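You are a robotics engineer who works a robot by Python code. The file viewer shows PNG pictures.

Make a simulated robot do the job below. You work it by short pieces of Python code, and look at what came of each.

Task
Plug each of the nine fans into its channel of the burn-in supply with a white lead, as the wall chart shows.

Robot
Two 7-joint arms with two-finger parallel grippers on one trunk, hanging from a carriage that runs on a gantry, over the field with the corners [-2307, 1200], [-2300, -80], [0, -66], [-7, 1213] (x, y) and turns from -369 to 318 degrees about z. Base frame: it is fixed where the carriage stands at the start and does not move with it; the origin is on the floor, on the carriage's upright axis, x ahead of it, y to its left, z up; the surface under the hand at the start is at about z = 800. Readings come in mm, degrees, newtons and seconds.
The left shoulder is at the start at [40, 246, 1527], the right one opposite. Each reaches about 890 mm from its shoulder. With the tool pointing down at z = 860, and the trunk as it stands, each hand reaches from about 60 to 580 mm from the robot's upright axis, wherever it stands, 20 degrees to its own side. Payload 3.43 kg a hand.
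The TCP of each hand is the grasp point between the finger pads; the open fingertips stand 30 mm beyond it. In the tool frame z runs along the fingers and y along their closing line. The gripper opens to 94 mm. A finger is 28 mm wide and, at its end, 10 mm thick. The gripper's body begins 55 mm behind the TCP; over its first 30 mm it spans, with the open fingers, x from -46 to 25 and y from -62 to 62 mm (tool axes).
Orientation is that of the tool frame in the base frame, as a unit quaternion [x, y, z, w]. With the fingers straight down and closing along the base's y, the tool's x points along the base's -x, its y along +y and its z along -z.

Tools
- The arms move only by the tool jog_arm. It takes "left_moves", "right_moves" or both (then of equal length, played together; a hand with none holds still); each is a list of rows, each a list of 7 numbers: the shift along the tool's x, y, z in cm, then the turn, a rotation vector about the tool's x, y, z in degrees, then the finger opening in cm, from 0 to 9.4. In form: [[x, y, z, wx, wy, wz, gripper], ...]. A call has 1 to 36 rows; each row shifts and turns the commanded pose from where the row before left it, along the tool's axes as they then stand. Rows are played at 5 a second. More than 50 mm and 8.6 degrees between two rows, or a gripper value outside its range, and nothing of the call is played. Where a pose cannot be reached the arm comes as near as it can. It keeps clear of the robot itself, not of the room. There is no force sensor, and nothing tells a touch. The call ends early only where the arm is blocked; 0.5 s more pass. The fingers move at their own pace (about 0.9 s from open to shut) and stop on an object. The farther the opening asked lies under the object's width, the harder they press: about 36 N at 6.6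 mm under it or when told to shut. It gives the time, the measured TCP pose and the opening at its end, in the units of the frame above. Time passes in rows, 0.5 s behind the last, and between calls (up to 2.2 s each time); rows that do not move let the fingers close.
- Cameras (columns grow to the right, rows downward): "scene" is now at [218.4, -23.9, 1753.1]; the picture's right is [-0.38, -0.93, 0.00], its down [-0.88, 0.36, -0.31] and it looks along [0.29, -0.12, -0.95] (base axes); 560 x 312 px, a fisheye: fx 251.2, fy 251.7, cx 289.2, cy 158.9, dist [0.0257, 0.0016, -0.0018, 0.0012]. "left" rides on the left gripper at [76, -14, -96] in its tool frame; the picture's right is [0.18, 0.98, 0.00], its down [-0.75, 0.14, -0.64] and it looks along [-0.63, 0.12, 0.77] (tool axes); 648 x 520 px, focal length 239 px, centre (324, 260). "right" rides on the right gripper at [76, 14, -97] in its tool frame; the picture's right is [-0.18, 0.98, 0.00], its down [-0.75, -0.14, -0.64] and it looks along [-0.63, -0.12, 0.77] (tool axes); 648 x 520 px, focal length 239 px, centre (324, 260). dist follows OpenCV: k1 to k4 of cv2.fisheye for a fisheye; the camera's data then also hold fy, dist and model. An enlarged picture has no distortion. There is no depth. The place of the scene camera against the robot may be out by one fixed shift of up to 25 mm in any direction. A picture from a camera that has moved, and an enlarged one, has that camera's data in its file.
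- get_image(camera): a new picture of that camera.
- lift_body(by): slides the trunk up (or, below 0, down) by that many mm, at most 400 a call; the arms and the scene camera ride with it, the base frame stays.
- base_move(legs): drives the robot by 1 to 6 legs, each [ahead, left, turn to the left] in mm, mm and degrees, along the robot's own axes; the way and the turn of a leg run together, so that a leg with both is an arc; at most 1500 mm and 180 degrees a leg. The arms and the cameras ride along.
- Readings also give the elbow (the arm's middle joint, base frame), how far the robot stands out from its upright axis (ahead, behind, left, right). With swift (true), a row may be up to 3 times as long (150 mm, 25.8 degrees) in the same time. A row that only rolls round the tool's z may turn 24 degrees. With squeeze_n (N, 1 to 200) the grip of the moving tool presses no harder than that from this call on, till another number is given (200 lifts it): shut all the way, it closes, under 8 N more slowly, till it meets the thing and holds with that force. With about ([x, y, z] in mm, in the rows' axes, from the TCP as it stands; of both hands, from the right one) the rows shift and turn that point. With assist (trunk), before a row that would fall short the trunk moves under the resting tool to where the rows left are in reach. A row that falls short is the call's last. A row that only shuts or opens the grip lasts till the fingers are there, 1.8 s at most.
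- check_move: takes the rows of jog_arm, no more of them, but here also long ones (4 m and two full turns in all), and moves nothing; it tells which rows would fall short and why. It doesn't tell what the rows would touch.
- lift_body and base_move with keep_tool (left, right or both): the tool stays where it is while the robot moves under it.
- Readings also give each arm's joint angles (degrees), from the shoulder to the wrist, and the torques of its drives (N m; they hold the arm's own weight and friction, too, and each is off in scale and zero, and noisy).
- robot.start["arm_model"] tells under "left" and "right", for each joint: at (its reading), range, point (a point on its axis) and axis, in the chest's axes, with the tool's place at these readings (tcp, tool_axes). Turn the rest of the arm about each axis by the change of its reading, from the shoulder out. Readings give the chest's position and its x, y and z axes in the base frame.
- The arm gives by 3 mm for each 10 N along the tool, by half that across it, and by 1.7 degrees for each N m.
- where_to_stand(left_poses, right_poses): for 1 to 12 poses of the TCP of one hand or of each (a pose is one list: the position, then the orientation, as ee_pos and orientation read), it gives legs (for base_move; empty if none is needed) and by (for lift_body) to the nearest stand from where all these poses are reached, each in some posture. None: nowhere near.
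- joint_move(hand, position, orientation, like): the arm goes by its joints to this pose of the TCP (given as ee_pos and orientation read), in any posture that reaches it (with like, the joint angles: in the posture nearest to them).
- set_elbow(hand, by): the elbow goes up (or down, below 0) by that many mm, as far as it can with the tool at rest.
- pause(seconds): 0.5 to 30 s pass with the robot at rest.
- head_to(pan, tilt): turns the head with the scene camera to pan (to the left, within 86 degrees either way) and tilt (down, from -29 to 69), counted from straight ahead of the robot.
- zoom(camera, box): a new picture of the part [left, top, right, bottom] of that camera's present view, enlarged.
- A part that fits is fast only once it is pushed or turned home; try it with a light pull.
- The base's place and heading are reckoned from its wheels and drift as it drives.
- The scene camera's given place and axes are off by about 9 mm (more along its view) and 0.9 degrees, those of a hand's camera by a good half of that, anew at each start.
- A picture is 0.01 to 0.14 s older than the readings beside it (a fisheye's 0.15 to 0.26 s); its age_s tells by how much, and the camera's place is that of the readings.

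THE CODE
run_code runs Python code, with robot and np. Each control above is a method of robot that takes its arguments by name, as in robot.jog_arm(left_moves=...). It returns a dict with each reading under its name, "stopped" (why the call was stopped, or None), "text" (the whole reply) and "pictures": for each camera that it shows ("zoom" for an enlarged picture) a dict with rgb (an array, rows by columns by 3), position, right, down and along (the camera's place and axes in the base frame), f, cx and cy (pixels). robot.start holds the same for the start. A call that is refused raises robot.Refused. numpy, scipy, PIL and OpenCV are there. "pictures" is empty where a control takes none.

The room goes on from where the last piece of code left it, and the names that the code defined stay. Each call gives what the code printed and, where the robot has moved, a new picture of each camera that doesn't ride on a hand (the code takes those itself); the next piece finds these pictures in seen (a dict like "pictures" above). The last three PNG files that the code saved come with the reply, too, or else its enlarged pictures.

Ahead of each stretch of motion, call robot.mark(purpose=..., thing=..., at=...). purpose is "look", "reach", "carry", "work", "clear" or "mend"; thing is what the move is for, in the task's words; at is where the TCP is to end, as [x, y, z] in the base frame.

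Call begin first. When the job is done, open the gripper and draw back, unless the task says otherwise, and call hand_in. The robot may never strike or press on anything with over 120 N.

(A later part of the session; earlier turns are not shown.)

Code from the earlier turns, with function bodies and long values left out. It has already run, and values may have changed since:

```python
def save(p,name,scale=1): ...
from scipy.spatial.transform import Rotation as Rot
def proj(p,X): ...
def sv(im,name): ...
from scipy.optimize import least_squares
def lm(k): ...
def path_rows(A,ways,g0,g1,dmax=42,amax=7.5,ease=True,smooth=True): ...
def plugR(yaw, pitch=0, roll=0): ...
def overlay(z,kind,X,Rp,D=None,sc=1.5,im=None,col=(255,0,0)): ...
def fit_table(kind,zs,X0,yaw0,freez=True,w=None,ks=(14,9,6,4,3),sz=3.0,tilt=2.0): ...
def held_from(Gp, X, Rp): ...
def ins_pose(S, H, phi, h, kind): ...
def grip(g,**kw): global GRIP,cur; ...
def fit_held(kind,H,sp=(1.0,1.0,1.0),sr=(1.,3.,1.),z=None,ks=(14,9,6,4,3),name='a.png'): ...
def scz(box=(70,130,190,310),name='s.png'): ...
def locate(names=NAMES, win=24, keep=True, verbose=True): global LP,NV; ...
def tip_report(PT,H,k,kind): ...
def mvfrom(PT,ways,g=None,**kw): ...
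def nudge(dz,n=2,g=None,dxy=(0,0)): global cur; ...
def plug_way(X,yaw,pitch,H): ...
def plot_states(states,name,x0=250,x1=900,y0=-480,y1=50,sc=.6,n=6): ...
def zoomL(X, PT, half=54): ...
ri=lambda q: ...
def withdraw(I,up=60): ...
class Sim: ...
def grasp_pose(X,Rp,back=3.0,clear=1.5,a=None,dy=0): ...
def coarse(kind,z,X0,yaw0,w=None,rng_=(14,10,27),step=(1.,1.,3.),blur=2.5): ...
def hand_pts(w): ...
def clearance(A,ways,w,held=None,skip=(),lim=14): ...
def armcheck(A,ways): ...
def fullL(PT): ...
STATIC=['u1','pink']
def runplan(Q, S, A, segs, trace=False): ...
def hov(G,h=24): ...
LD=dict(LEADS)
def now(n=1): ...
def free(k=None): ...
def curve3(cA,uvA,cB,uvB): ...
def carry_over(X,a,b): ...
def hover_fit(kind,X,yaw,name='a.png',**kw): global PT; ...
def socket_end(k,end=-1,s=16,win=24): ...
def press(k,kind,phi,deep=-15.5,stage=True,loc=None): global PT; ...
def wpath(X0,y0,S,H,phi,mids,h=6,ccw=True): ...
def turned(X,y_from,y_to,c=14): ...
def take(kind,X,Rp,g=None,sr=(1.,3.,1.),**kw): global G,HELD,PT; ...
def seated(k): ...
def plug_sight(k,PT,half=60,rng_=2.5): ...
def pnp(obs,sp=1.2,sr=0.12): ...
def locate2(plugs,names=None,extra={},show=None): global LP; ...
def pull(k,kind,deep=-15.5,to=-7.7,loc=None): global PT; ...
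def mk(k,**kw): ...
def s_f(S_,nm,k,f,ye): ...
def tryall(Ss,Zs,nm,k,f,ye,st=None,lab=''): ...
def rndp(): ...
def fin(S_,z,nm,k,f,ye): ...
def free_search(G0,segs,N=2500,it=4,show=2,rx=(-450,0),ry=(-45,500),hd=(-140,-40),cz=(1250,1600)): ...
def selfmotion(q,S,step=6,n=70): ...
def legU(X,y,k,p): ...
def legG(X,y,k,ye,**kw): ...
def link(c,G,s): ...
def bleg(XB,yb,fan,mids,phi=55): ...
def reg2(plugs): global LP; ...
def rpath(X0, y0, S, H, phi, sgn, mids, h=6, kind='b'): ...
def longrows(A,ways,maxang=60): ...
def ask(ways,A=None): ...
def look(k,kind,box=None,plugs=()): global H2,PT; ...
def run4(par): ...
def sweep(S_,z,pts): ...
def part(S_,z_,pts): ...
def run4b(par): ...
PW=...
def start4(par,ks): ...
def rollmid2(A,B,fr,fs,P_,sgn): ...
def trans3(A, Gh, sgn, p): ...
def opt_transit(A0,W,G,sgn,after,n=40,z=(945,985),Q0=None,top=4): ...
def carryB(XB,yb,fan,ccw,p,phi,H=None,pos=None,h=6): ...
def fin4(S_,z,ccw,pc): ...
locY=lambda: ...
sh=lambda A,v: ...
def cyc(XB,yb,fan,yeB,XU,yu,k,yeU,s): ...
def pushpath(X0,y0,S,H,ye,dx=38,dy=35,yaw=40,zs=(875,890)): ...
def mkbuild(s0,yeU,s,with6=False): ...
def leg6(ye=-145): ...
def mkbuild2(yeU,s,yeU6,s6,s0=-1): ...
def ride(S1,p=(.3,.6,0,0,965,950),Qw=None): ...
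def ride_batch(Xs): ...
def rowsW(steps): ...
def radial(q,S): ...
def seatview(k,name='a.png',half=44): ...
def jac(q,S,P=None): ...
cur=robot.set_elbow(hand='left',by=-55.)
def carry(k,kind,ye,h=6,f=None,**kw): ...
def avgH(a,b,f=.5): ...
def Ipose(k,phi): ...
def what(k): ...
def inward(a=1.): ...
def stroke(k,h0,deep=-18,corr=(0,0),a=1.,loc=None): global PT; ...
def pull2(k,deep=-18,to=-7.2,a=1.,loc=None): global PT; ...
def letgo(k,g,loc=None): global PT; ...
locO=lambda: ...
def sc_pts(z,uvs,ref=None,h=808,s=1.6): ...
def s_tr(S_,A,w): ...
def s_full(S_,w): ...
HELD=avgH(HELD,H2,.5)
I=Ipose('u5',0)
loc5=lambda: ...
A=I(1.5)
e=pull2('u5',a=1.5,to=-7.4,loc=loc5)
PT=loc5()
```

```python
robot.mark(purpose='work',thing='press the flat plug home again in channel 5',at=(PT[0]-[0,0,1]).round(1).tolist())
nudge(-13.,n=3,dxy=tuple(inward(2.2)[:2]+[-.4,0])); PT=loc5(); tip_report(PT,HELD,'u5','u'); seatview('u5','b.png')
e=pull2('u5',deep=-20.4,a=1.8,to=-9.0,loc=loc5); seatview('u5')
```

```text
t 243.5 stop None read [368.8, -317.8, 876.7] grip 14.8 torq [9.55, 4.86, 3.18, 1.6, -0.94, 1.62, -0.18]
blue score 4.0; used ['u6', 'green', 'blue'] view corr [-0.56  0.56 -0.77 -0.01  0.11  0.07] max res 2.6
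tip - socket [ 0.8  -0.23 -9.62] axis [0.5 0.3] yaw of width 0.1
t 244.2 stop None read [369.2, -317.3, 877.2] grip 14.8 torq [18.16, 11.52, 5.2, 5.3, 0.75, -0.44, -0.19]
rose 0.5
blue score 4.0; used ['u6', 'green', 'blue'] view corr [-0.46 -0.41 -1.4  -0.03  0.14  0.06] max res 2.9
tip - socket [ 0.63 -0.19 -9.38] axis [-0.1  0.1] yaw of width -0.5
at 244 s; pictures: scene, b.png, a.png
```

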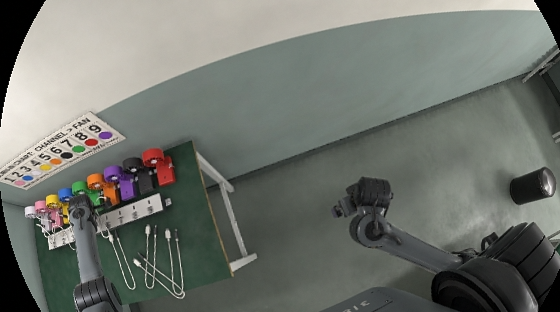

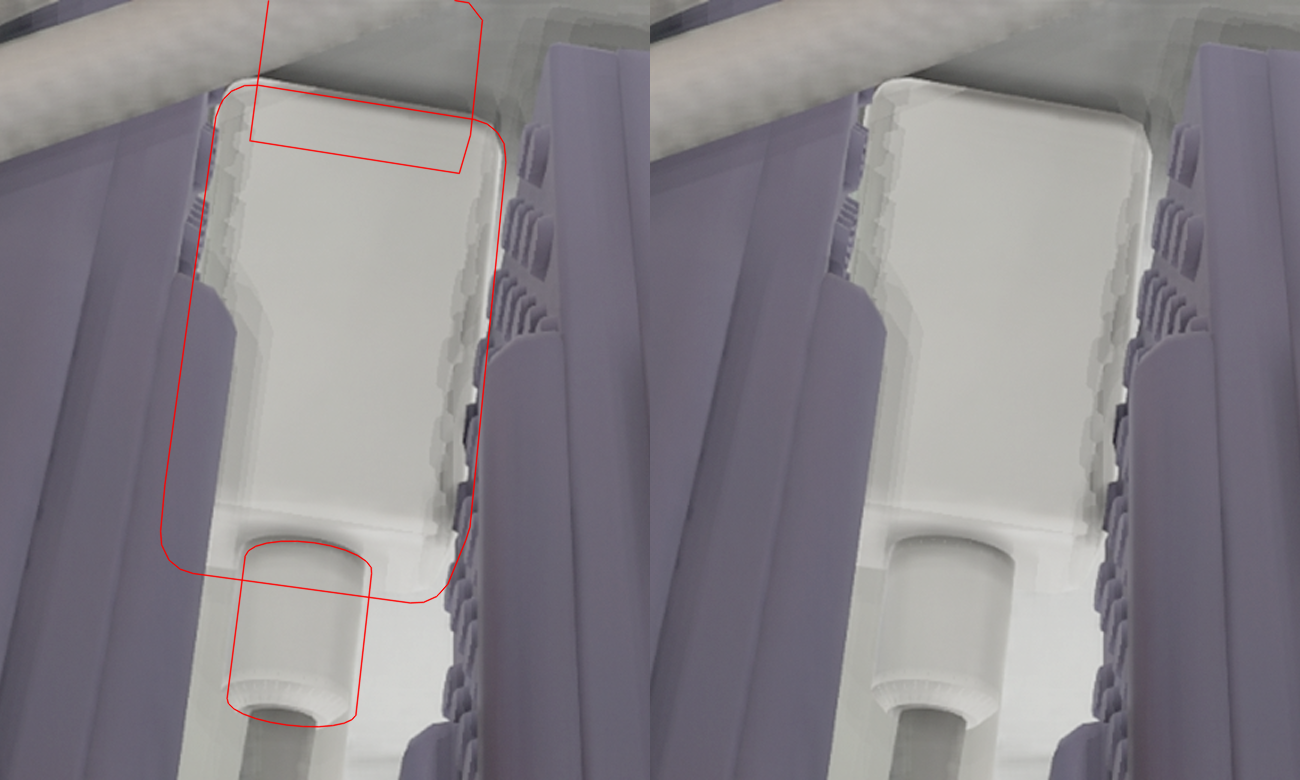

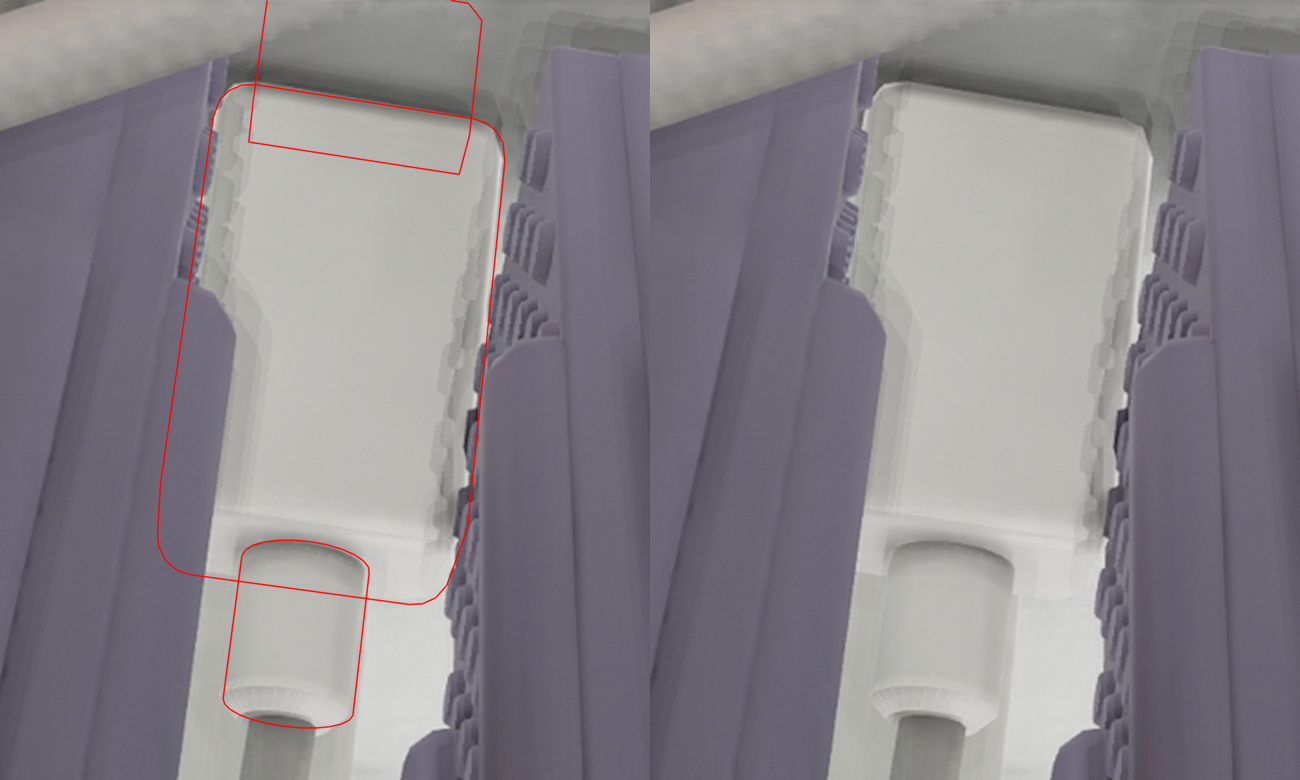

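```python
letgo('u5',2.5,loc=loc5); print(cur['left_joint torques'])
```

```text
t 245.1 grip 24.7 None
sprang 3.3
blue score 3.74; used ['u6', 'green', 'blue'] view corr [-0.28  0.09 -1.05 -0.06 -0.03  0.1 ] max res 1.8
[17.01, 10.76, 4.72, 3.61, 1.06, 0.21, -0.17]
at 245 s; pictures: scene, a.png, l0.png
```

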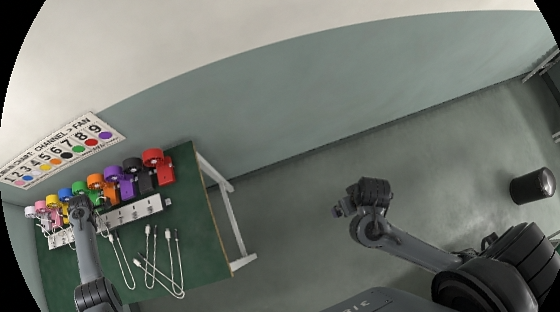

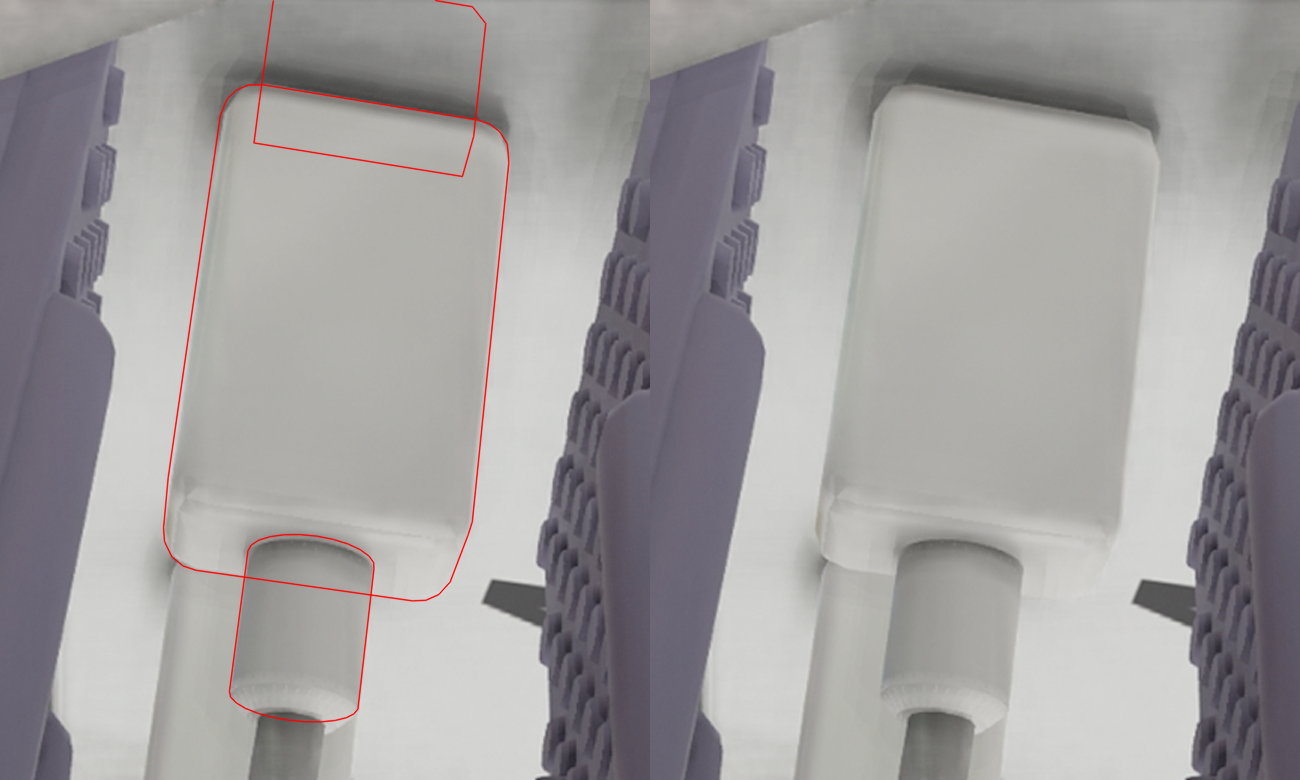

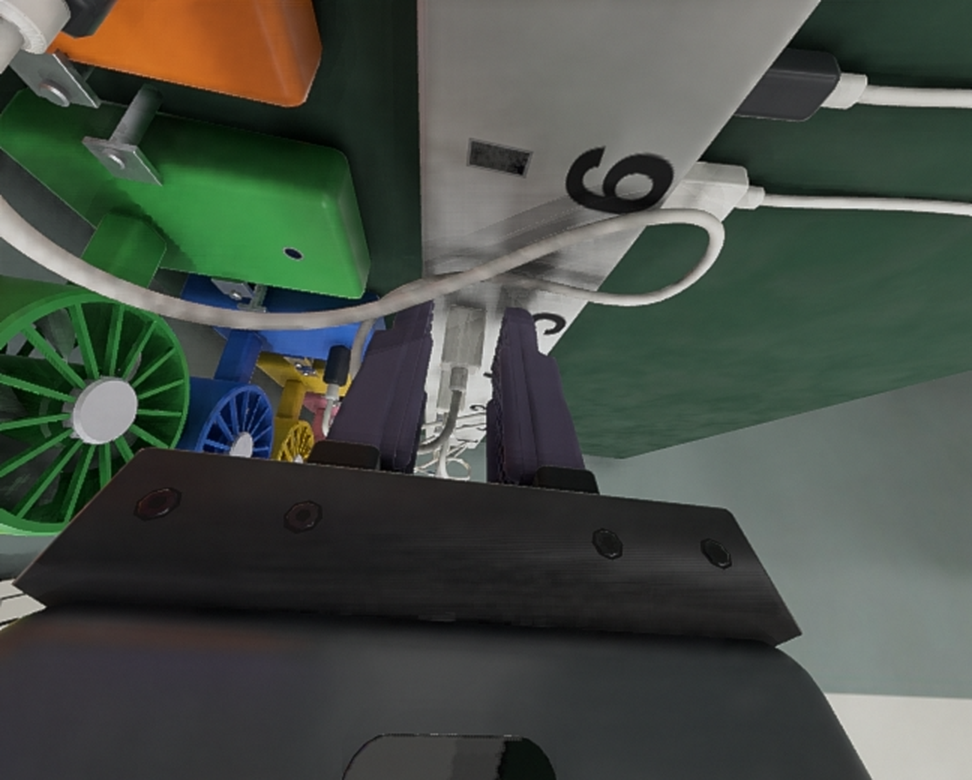

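```python
W=withdraw(PT,95)
G6,c6=leg6(); GU6,cU6=legG((370,-243),78,'u6',270)
p=opt_transit(PT,W,G6,-1,[c6,link(c6,GU6,1),cU6],n=25,z=(965,995))
w=[W]+trans3(W,hov(G6),-1,p); print(clearance(PT,w,22)); print(ask(w+[G6]+c6)[:300]); print(len(path_rows(PT,w,0,0)[0])); print([ri(a[0]) for a in w])
```

```text
[  0.9    1.07 -12.94   6.74 974.37 940.29] [16, 13, 42, 14] [[23, 8, 105, 47, -50, -46, 120], [20, 38, -42, 72, -14, -50, 88], [41, 46, -99, 52, -25, -58, -11], [26, 38, -27, 49, -26, -65, 123]]
[  0.96   1.13  19.56  -9.84 972.08 951.  ] [14, 13, 42, 14] [[24, 8, 106, 47, -49, -47, 118], [19, 37, -41, 72, -14, -51, 87], [41, 47, -98, 52, -25, -58, -12], [25, 37, -26, 50, -25, -65, 122]]
[  0.3   0.6   0.    0.  980.  970. ] [15, 13, 46, 14] [[29, 7, 114, 49, -45, -54, 108], [16, 35, -35, 72, -10, -52, 79], [39, 47, -95, 53, -22, -59, -16], [24, 36, -23, 51, -20, -66, 115]]
[ -0.09   0.38  15.66  13.54 984.75 941.24] [17, 13, 43, 14] [[25, 8, 109, 48, -48, -50, 115], [18, 37, -39, 72, -13, -51, 84], [40, 47, -97, 52, -24, -58, -13], [25, 37, -25, 50, -24, -65, 119]]
{('finger', 'u5'): (3.7, 0.0)}
every row is in reach
24
[[345, -319, 978], [319, -280, 974], [308, -250, 940], [309, -233, 892], [308, -227, 854]]
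at 245 s; pictures: scene
```

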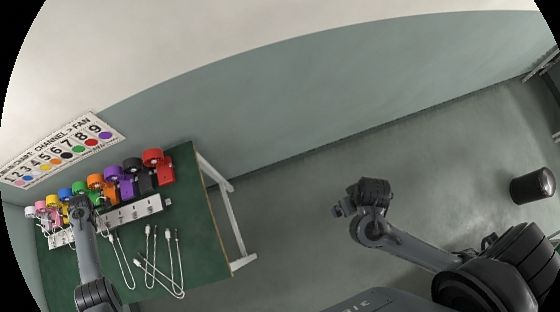

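```python
w=[W]+trans3(W,hov(G6),-1,(.3,.62,0,10,980,960)); print(clearance(PT,w,22),armcheck(PT,w+[G6]+c6),ask(w+[G6]+c6)[:200])
robot.mark(purpose='reach',thing="the round plug of the white lead for channel 6",at=G6[0].round(1).tolist())
mvfrom(PT,w,g=2.1)
XB,RB,xb=hover_fit('b',np.array([312.8,-262.5,806]),7.6)
z=zoomL(np.array([346.3,-258.5,805.5])-plugR(7)[:,0]*10,PT,54); Xc,yc=coarse('u',z,[346.3,-258.5],7,w=cur['left_grip_width']); XU,RU,xu=fit_table('u',[z],Xc,yc,w=cur['left_grip_width'],sz=.3); sv(overlay(z,'u',XU,RU),'b.png')
print(PT[0],hov(G6)[0])
```

```text
{('finger', 'u5'): (4.1, 0.0)} margin 13 step 6 end [16, 35, -36, 72, -11, -51, 80] every row is in reach
t 249.9 stop None read [308.1, -226.4, 852.5] grip 20.7 q [29, 5, 111, 56, -51, -55, 117] chest 1440.5
seen ['u6', 'u7', 'u8', 'u9', 'green', 'purple', 'black'] view corr [ 1.17  0.02  1.41 -0.1  -0.07 -0.07] max res 4.4
b plug [ 312.51 -262.72  806.      7.15   -0.5    -0.18] table 799.93 med 0.02 n 142
u plug [ 346.08 -258.57  805.43    7.3     0.65    0.15] table 799.91 med 0.01 n 92
[ 307.73 -227.71  852.86] [ 307.61 -227.45  853.79]
at 250 s; pictures: scene, a.png, l0.png, b.png
```

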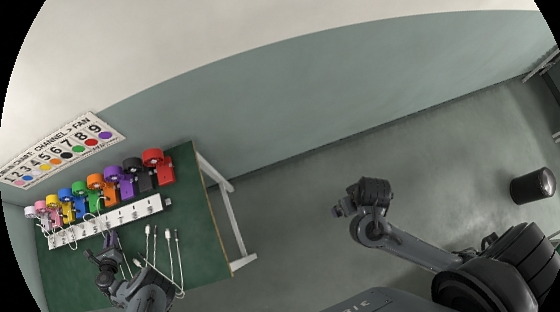

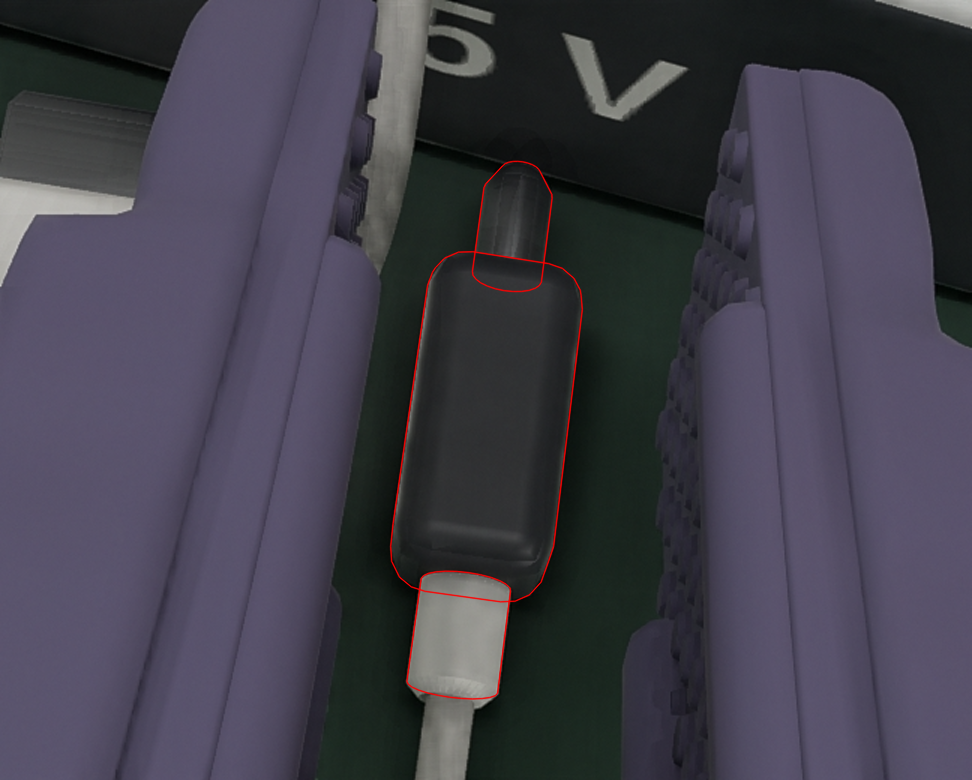

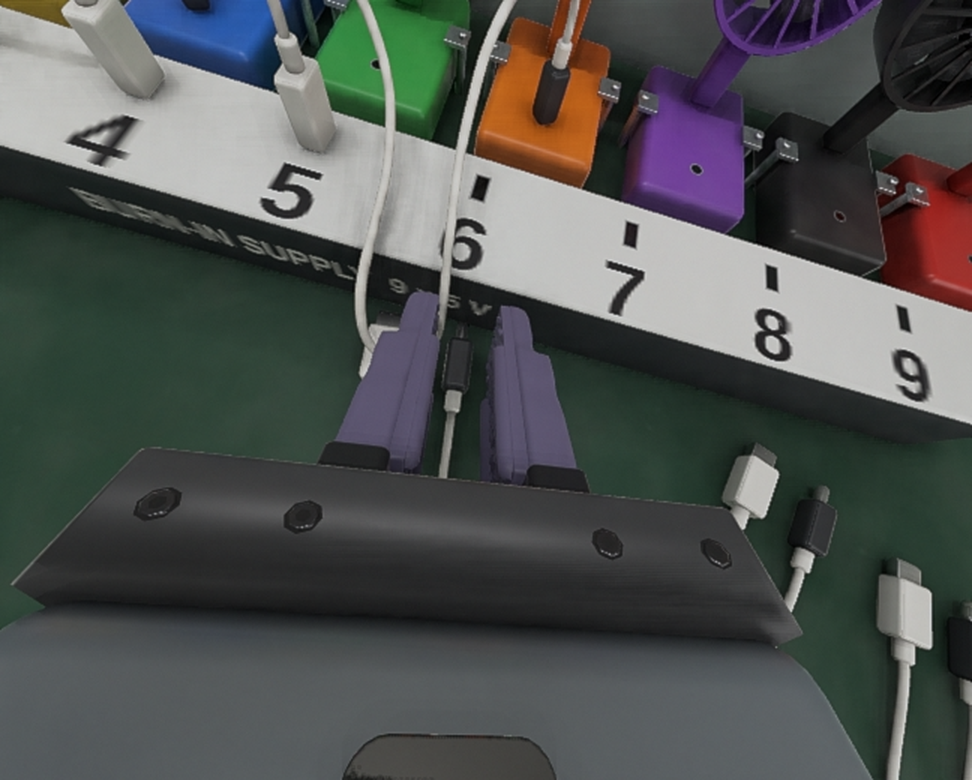

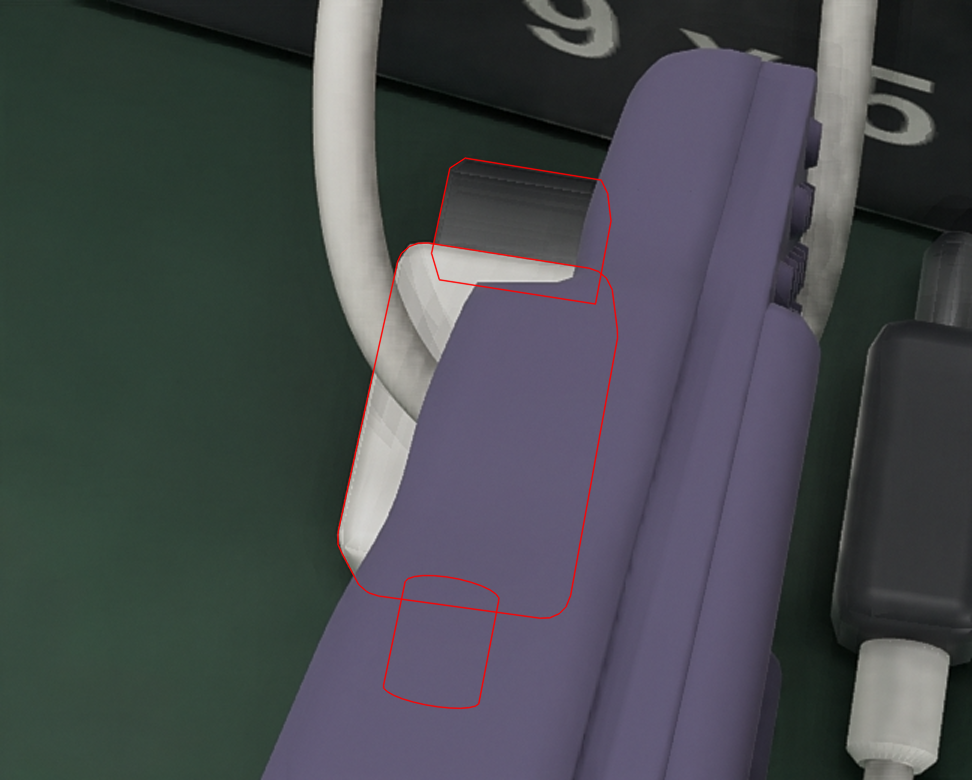

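```python
zs_=scz((85,200,135,250)); LL=fullL(PT)
z=zoomL(np.array([335,-275,830.]),PT,70); save(z,'a.png',1.5); ZL=z
print(ZL['position'],zs_['position'])
```

```text
[ 308.35 -190.83  962.31] [-322.1  -59.3 1666.8]
at 250 s; pictures: s.png, a.png
```

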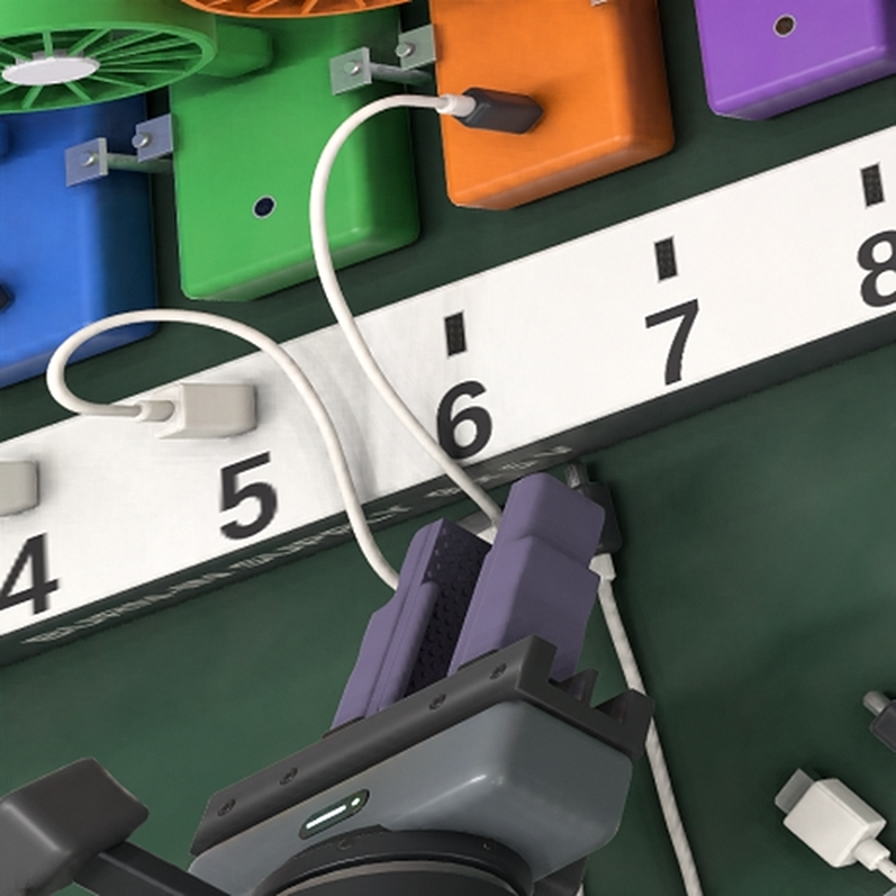

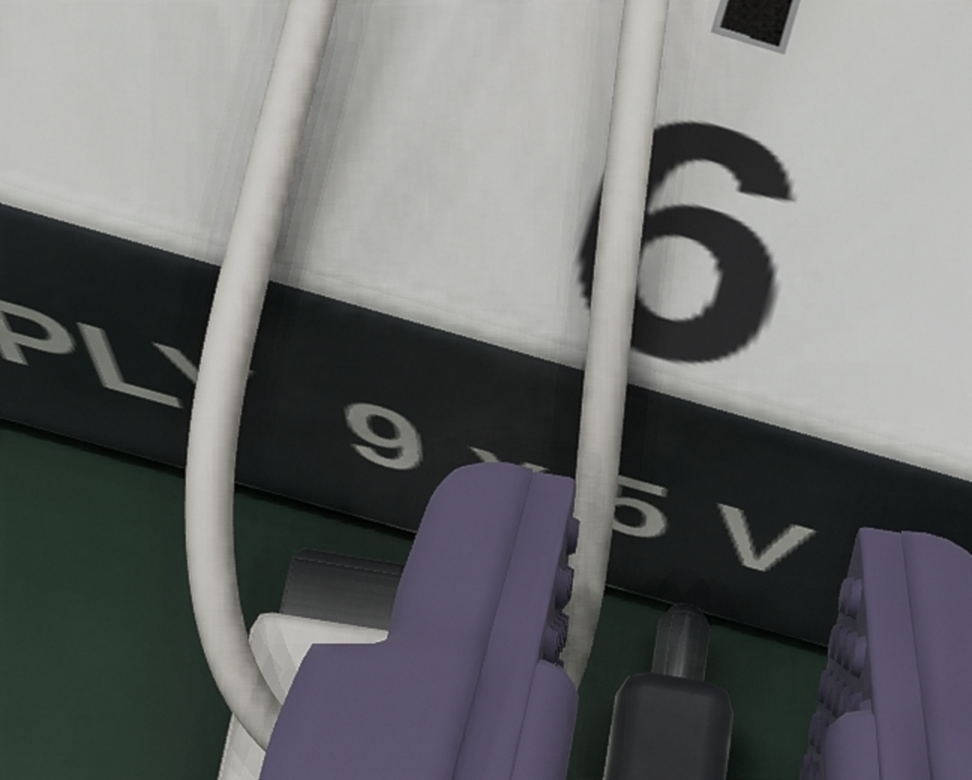

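```python
def fixcam(z,refs,s=1.6):
    # shift and turn the scene zoom's camera so that known points fall on their pixels
    def mk_(x):
        q=dict(z); R=Rot.from_rotvec(np.radians(x[3:])).as_matrix(); q['position']=np.array(z['position'])+x[:3]
        for k in ('right','down','along'): q[k]=R@np.array(z[k])
        return q
    f=lambda x:np.r_[np.concatenate([proj(mk_(x),np.asarray(X,float))-np.array(uv)/s for uv,X in refs])/.7,x[:3]/12,x[3:]/1.]
    r=least_squares(f,np.zeros(6)); print('fix',r.x.round(1),r.fun[:-6].round(1)); return mk_(r.x)
zc=fixcam(zs_,[((455,333),lm('u6')),((666,258),lm('u7')),((874,184),lm('u8')),((263,207),lm('green')),((785,25),lm('purple'))])
sR=np.array([(440,103),(390,100),(345,130),(320,190),(322,260),(350,335),(395,410),(445,468),(480,500),(497,522)])/1.6
sL=np.array([(140,410),(85,408),(55,380),(75,340),(150,315),(230,325),(290,365),(330,440),(350,510),(372,560),(396,585)])/1.6
print(curve3(ZL,np.array([(643,10),(625,200),(607,370),(597,480),(590,590),(578,660)])/1.5,zc,sR).round(1))
print(curve3(ZL,np.array([(310,10),(268,170),(243,280),(217,400),(209,520),(220,630),(245,700),(268,728)])/1.5,zc,sL).round(1))
fp=hand_pts(20.7)['finger']; P_=PT[0]+fp@PT[1].T; 
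for c_ in ([13.4,10.3,30.3],[-14,10.3,30.3],[13.4,-10.3,30.3],[-14,-10.3,30.3],[-14,-21,30.3],[-14,21,30.3]): print(c_,(PT[0]+PT[1]@c_).round(1))
```

```text
fix [-5.6 15.  -3.4  0.   0.1 -0.2] [ 0.3  0.3  0.5  0.  -0.4  0.2 -0.4 -0.4 -0.  -0.1]
[[ 327.8 -294.6  857.5    1. ]
 [ 325.8 -283.1  850.     2.1]
 [ 324.  -272.1  843.     0.2]
 [ 322.8 -265.1  837.5    1.1]
 [ 321.2 -257.6  832.5    0.6]
 [ 320.8 -252.3  829.5    4.5]]
[[ 354.6 -292.5  849.5    1.4]
 [ 353.4 -277.7  848.     0.3]
 [ 352.4 -268.   847.     0.7]
 [ 352.  -258.8  844.     1. ]
 [ 350.3 -250.1  841.     0.3]
 [ 347.3 -242.4  838.5    2.9]
 [ 342.9 -236.4  841.    13.2]
 [ 339.8 -233.6  844.    17.1]]
[13.4, 10.3, 30.3] [ 301.8 -261.5  847.5]
[-14, 10.3, 30.3] [ 299.9 -246.6  824.5]
[13.4, -10.3, 30.3] [ 322.2 -258.8  847.6]
[-14, -10.3, 30.3] [ 320.3 -243.9  824.6]
[-14, -21, 30.3] [ 330.9 -242.6  824.7]
[-14, 21, 30.3] [ 289.3 -248.   824.5]
at 250 s; pictures: none, as the robot has not moved
```

```python
G=grasp_pose(XB,plugR(xb[3]),a=57); d=plugR(xb[3])[:,0]
ws=[(G[0]-d*29+[0,0,21],G[1]),(G[0]-d*29+[0,0,4],G[1]),(G[0]-d*12+[0,0,.8],G[1]),G]
print(armcheck(PT,ws),clearance(PT,ws,21,lim=4))
robot.mark(purpose='reach',thing="the round plug of the white lead for channel 6, from under the slack of lead 5",at=G[0].round(1).tolist())
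mvfrom(PT,ws,dmax=14,ease=False)
PT=locate(['u7','u8','u9','purple','black'],keep=False); print(PT[0],G[0]); z=zoomL(XB-d*8,PT,54); sv(overlay(z,'b',XB,RB),'a.png'); save(LP,'l0.png',1.5)
```

```text
margin 28 step 3 end [26, 8, 111, 48, -48, -52, 113] {('finger', 'bench'): (1.5, 0.88)}
t 251.4 stop None read [308.1, -224.9, 829.9] grip 20.7 q [26, 8, 111, 48, -48, -52, 113] chest 1440.5
seen ['u7', 'u8', 'purple', 'black'] view corr [ 1.67  0.4   0.61  0.05 -0.01 -0.04] max res 0.3
[ 307.62 -226.32  829.55] [ 308.1  -227.24  829.79]
at 251 s; pictures: scene, a.png, l0.png
```

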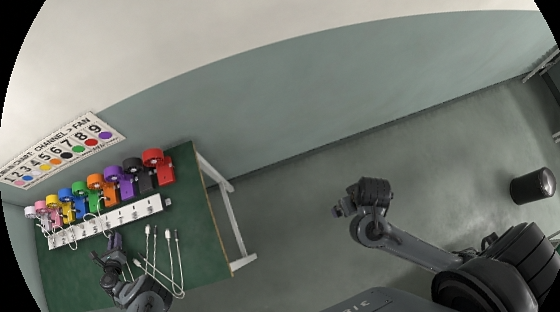

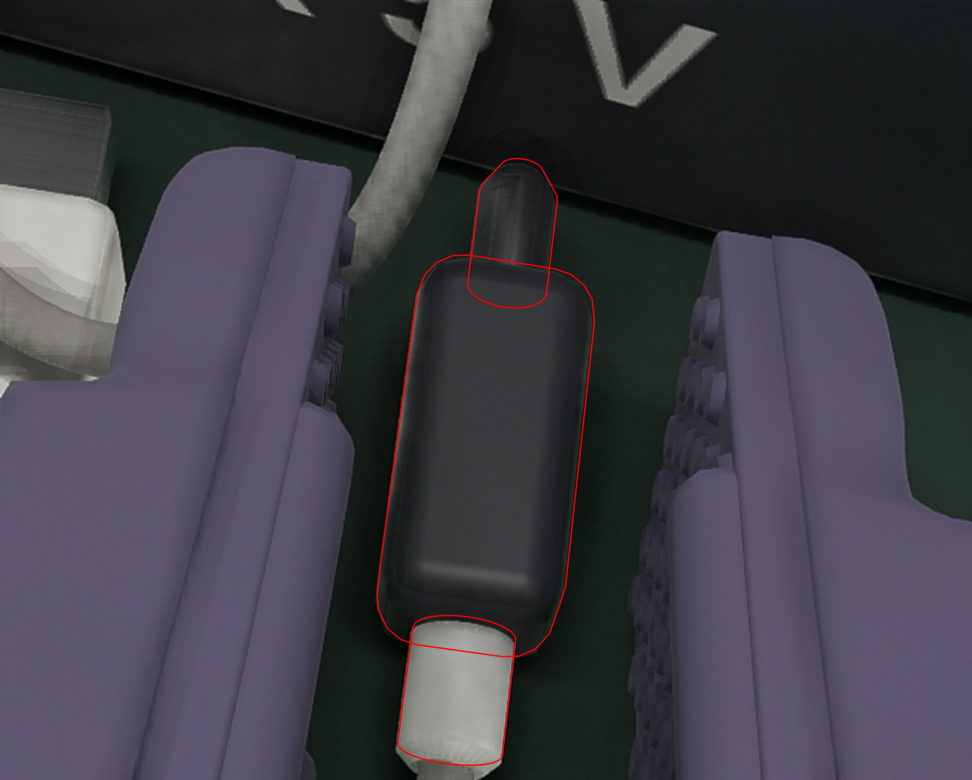

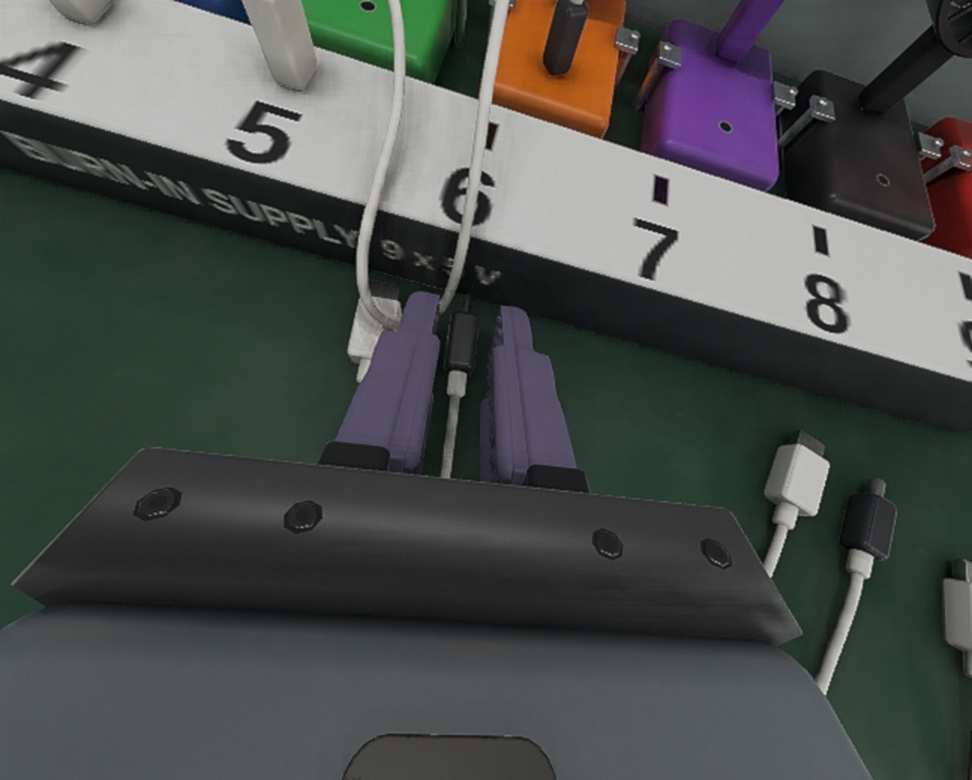

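```python
grip(0.); PT=locate(['u7','u8','u9','purple','black'],keep=False); HELD=fit_held('b',held_from(PT,XB,RB),sp=(1,1,.7),sr=(1,3,1)); save(LP,'l0.png',1.5)
LD[6]=([346.1,-258.6],7.3,[312.5,-262.7],7.2); STATIC[:]=['u1','pink','u2','blue','u3','white','u4','yellow','u5','orange']; 
S6=[Sim([6],leads=LD,**p) for p in PW]; Z6=[s.snap() for s in S6]
def push2(X0,y0,S,H,ye,dx=38,dy=48,yaw=45,k1=(.15,.25,.6),h=6):
    X0=np.asarray(X0,float); P1=X0+[dx,dy,1.5]; E=np.r_[S[:2],S[2]+9.36+h]
    return [plug_way(X0+[dx*k1[0],dy*k1[1],1.2],y0+(yaw-y0)*k1[2],0,H),plug_way(P1,yaw,0,H),plug_way(P1+[-12,0,30],yaw-10,6,H),plug_way([270,-245,880],yaw+(ye-yaw)*.25,30,H),plug_way([160,-330,890],yaw+(ye-yaw)*.68,75,H),plug_way(E+[-18,12,14],yaw+(ye-yaw)*.97,90,H),plug_way(E,ye,90,H)]
st={}
for lab,kw in (('a',dict()),('b',dict(dx=45,dy=50,yaw=55,k1=(.2,.15,.7))),('c',dict(dx=55,dy=50,yaw=45,k1=(.25,.15,.8))),('d',dict(dx=50,dy=55,yaw=65,k1=(.2,.12,.7)))):
    tryall(S6,Z6,'b6','black',lambda X0,y0,S,H:push2(X0,y0,S,H,-145,**kw),-145,st,lab)
plot_states(st,'p.png',x0=50,x1=500,y1=-100,n=4,sc=.7)
```

```text
t 252.1 grip 10.7 None
seen ['u7', 'u8', 'purple', 'black'] view corr [ 1.69  0.46  0.53  0.05  0.01 -0.02] max res 0.2
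held shift(d,w,u) [-0.45 -0.02  0.34] turn [-1.17  0.16  0.19] sd [0.22 0.04 0.38 1.01 0.46 0.3 ] med 0.38 n 59 X [ 0.4  -0.29 43.3 ] tilt 56.8
a [(107, ['u6 [366, -245, 805] y70 p0 r0']), (111, ['u6 [365, -244, 805] y74 p0 r0']), (112, ['u6 [367, -242, 805] y70 p0 r0']), (106, ['u6 [370, -248, 805] y75 p0 r0'])]
b [(110, ['u6 [377, -231, 805] y80 p0 r0']), (110, ['u6 [376, -230, 805] y82 p0 r0']), (111, ['u6 [377, -230, 805] y77 p0 r0']), (109, ['u6 [381, -236, 805] y84 p0 r0'])]
c [(111, ['u6 [390, -224, 805] y86 p0 r0']), (111, ['u6 [387, -226, 805] y88 p0 r0']), (112, ['u6 [389, -224, 805] y84 p0 r0']), (111, ['u6 [394, -227, 805] y91 p0 r0'])]
d [(111, ['u6 [386, -224, 805] y85 p0 r0']), (111, ['u6 [385, -221, 805] y88 p0 r0']), (112, ['u6 [386, -221, 805] y85 p0 r0']), (110, ['u6 [391, -226, 805] y90 p0 r0'])]
at 252 s; pictures: scene, a.png, l0.png, p.png
```

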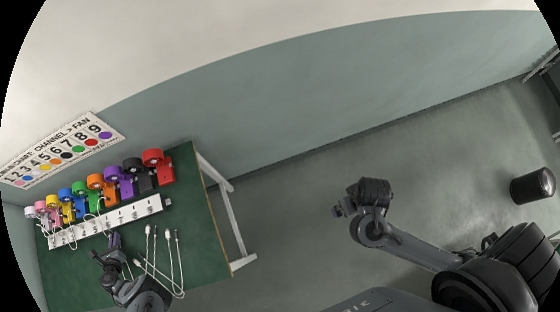

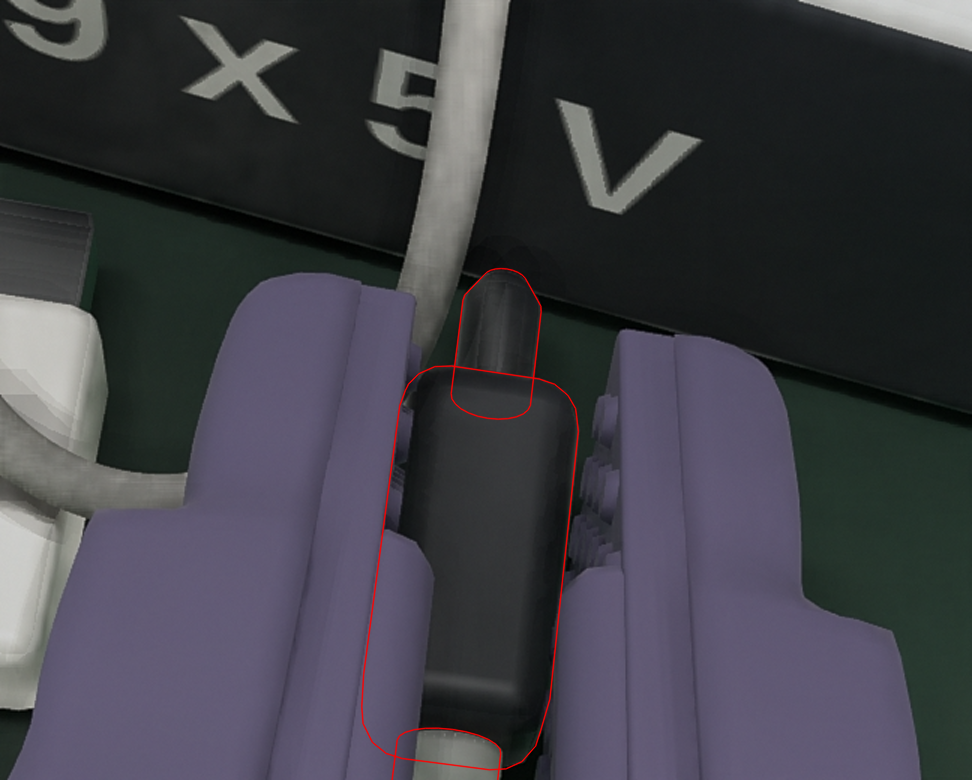

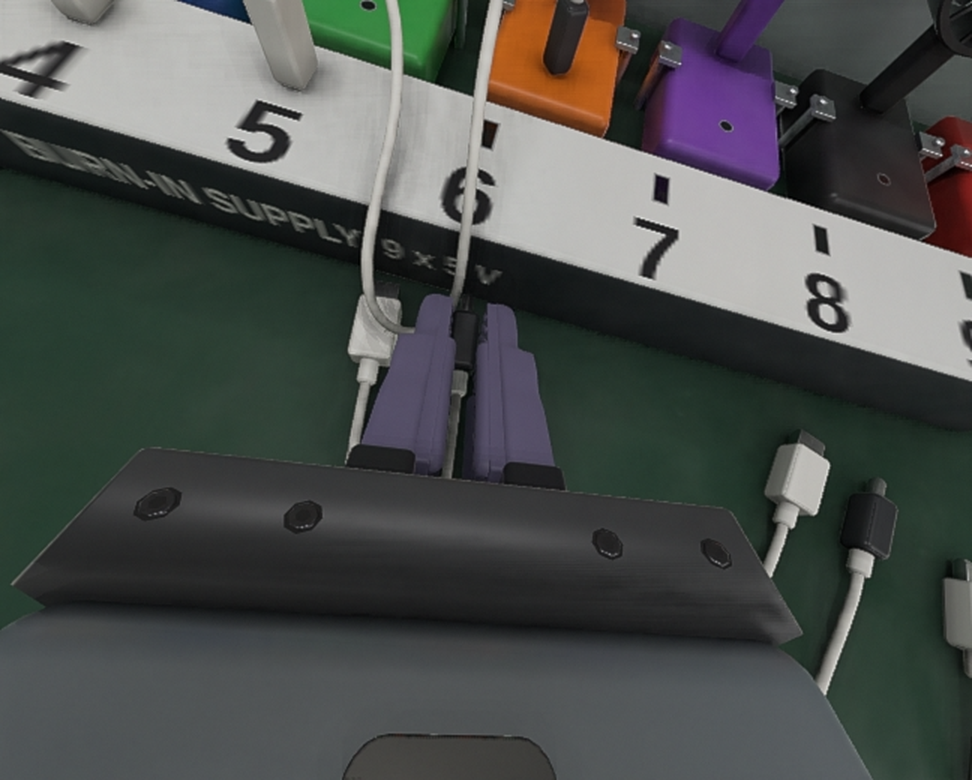

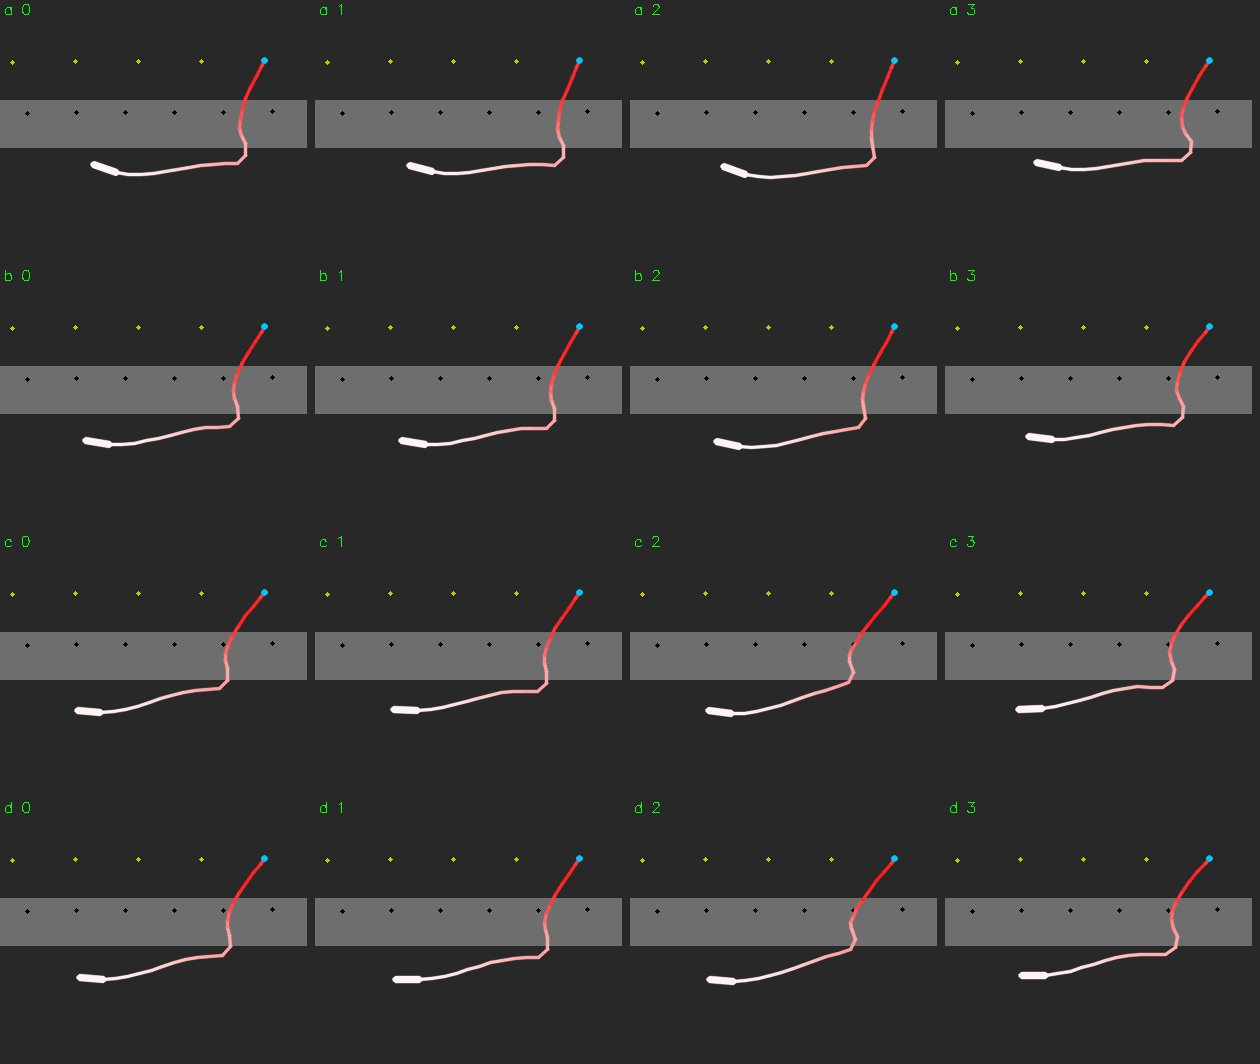

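```python
kw6=dict(dx=58,dy=57,yaw=46,k1=(.22,.17,.78))
st={}; tryall(S6,Z6,'b6','black',lambda X0,y0,S,H:push2(X0,y0,S,H,-145,**kw6),-145,st,'e')
c=carry('black','b',-145,f=lambda X0,y0,S,H,ye:push2(X0,y0,S,H,ye,**kw6)); print(len(path_rows(PT,c,0,0)[0]))
GU6,cU6=legG((390,-218),88,'u6',270)
Q,S=now(); m,Qe,tr=runplan(Q,S,PT,[('p',c[:2]),('p',c[2:]+[ins_pose(lm('black'),HELD,55,-12,'b')]),('p',link([ins_pose(lm('black'),HELD,55,-9,'b')],GU6,1)),('p',cU6)],True); print([(int(t[0][0]),ri(t[1][0])) for t in tr])
```

```text
e [(111, ['u6 [393, -220, 805] y90 p0 r0']), (110, ['u6 [395, -217, 805] y94 p0 r0']), (112, ['u6 [393, -220, 805] y88 p0 r0']), (113, ['u6 [398, -225, 805] y93 p0 r0'])]
y0 7.3 {('finger', 'bench'): (1.4, 0.0), ('plug', 'bench'): (1.2, 0.0), ('plug', 'strip'): (3.6, 0.0), ('finger', 'strip'): (13.4, 0.05), ('plug', 'fan'): (6.4, 0.99)}
margin 13 step 5 end [19, 40, -40, 76, -17, -52, 88]
every row is in reach
35
[(15, [36, -4, 118, 66, -31, -29, 116]), (13, [19, 38, -42, 72, -14, -50, 87]), (34, [38, 44, -90, 45, -33, -57, -7]), (13, [25, 37, -25, 50, -24, -65, 120])]
at 252 s; pictures: scene
```

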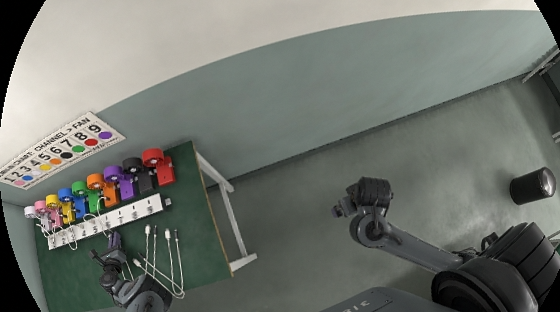

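```python
robot.mark(purpose='carry',thing="the lead's round plug to the black fan, first drawing the lead out from the supply",at=c[-1][0].round(1).tolist())
mvfrom(PT,c[:2],dmax=18,ease=False); PT=locate(free(),keep=False); print(PT[0],c[1][0]); save(LP,'l0.png',1.5); zs_=scz((70,190,150,270))
```

```text
t 254.2 stop None read [344.5, -179.2, 832.4] grip 10.7 q [35, -4, 118, 66, -31, -29, 117] chest 1440.5
seen ['u6', 'u7', 'green'] view corr [ 1.74  0.11  1.39  0.04 -0.02  0.03] max res 0.4
[ 343.22 -180.25  831.91] [ 343.72 -180.45  831.18]
at 254 s; pictures: scene, l0.png, s.png
```

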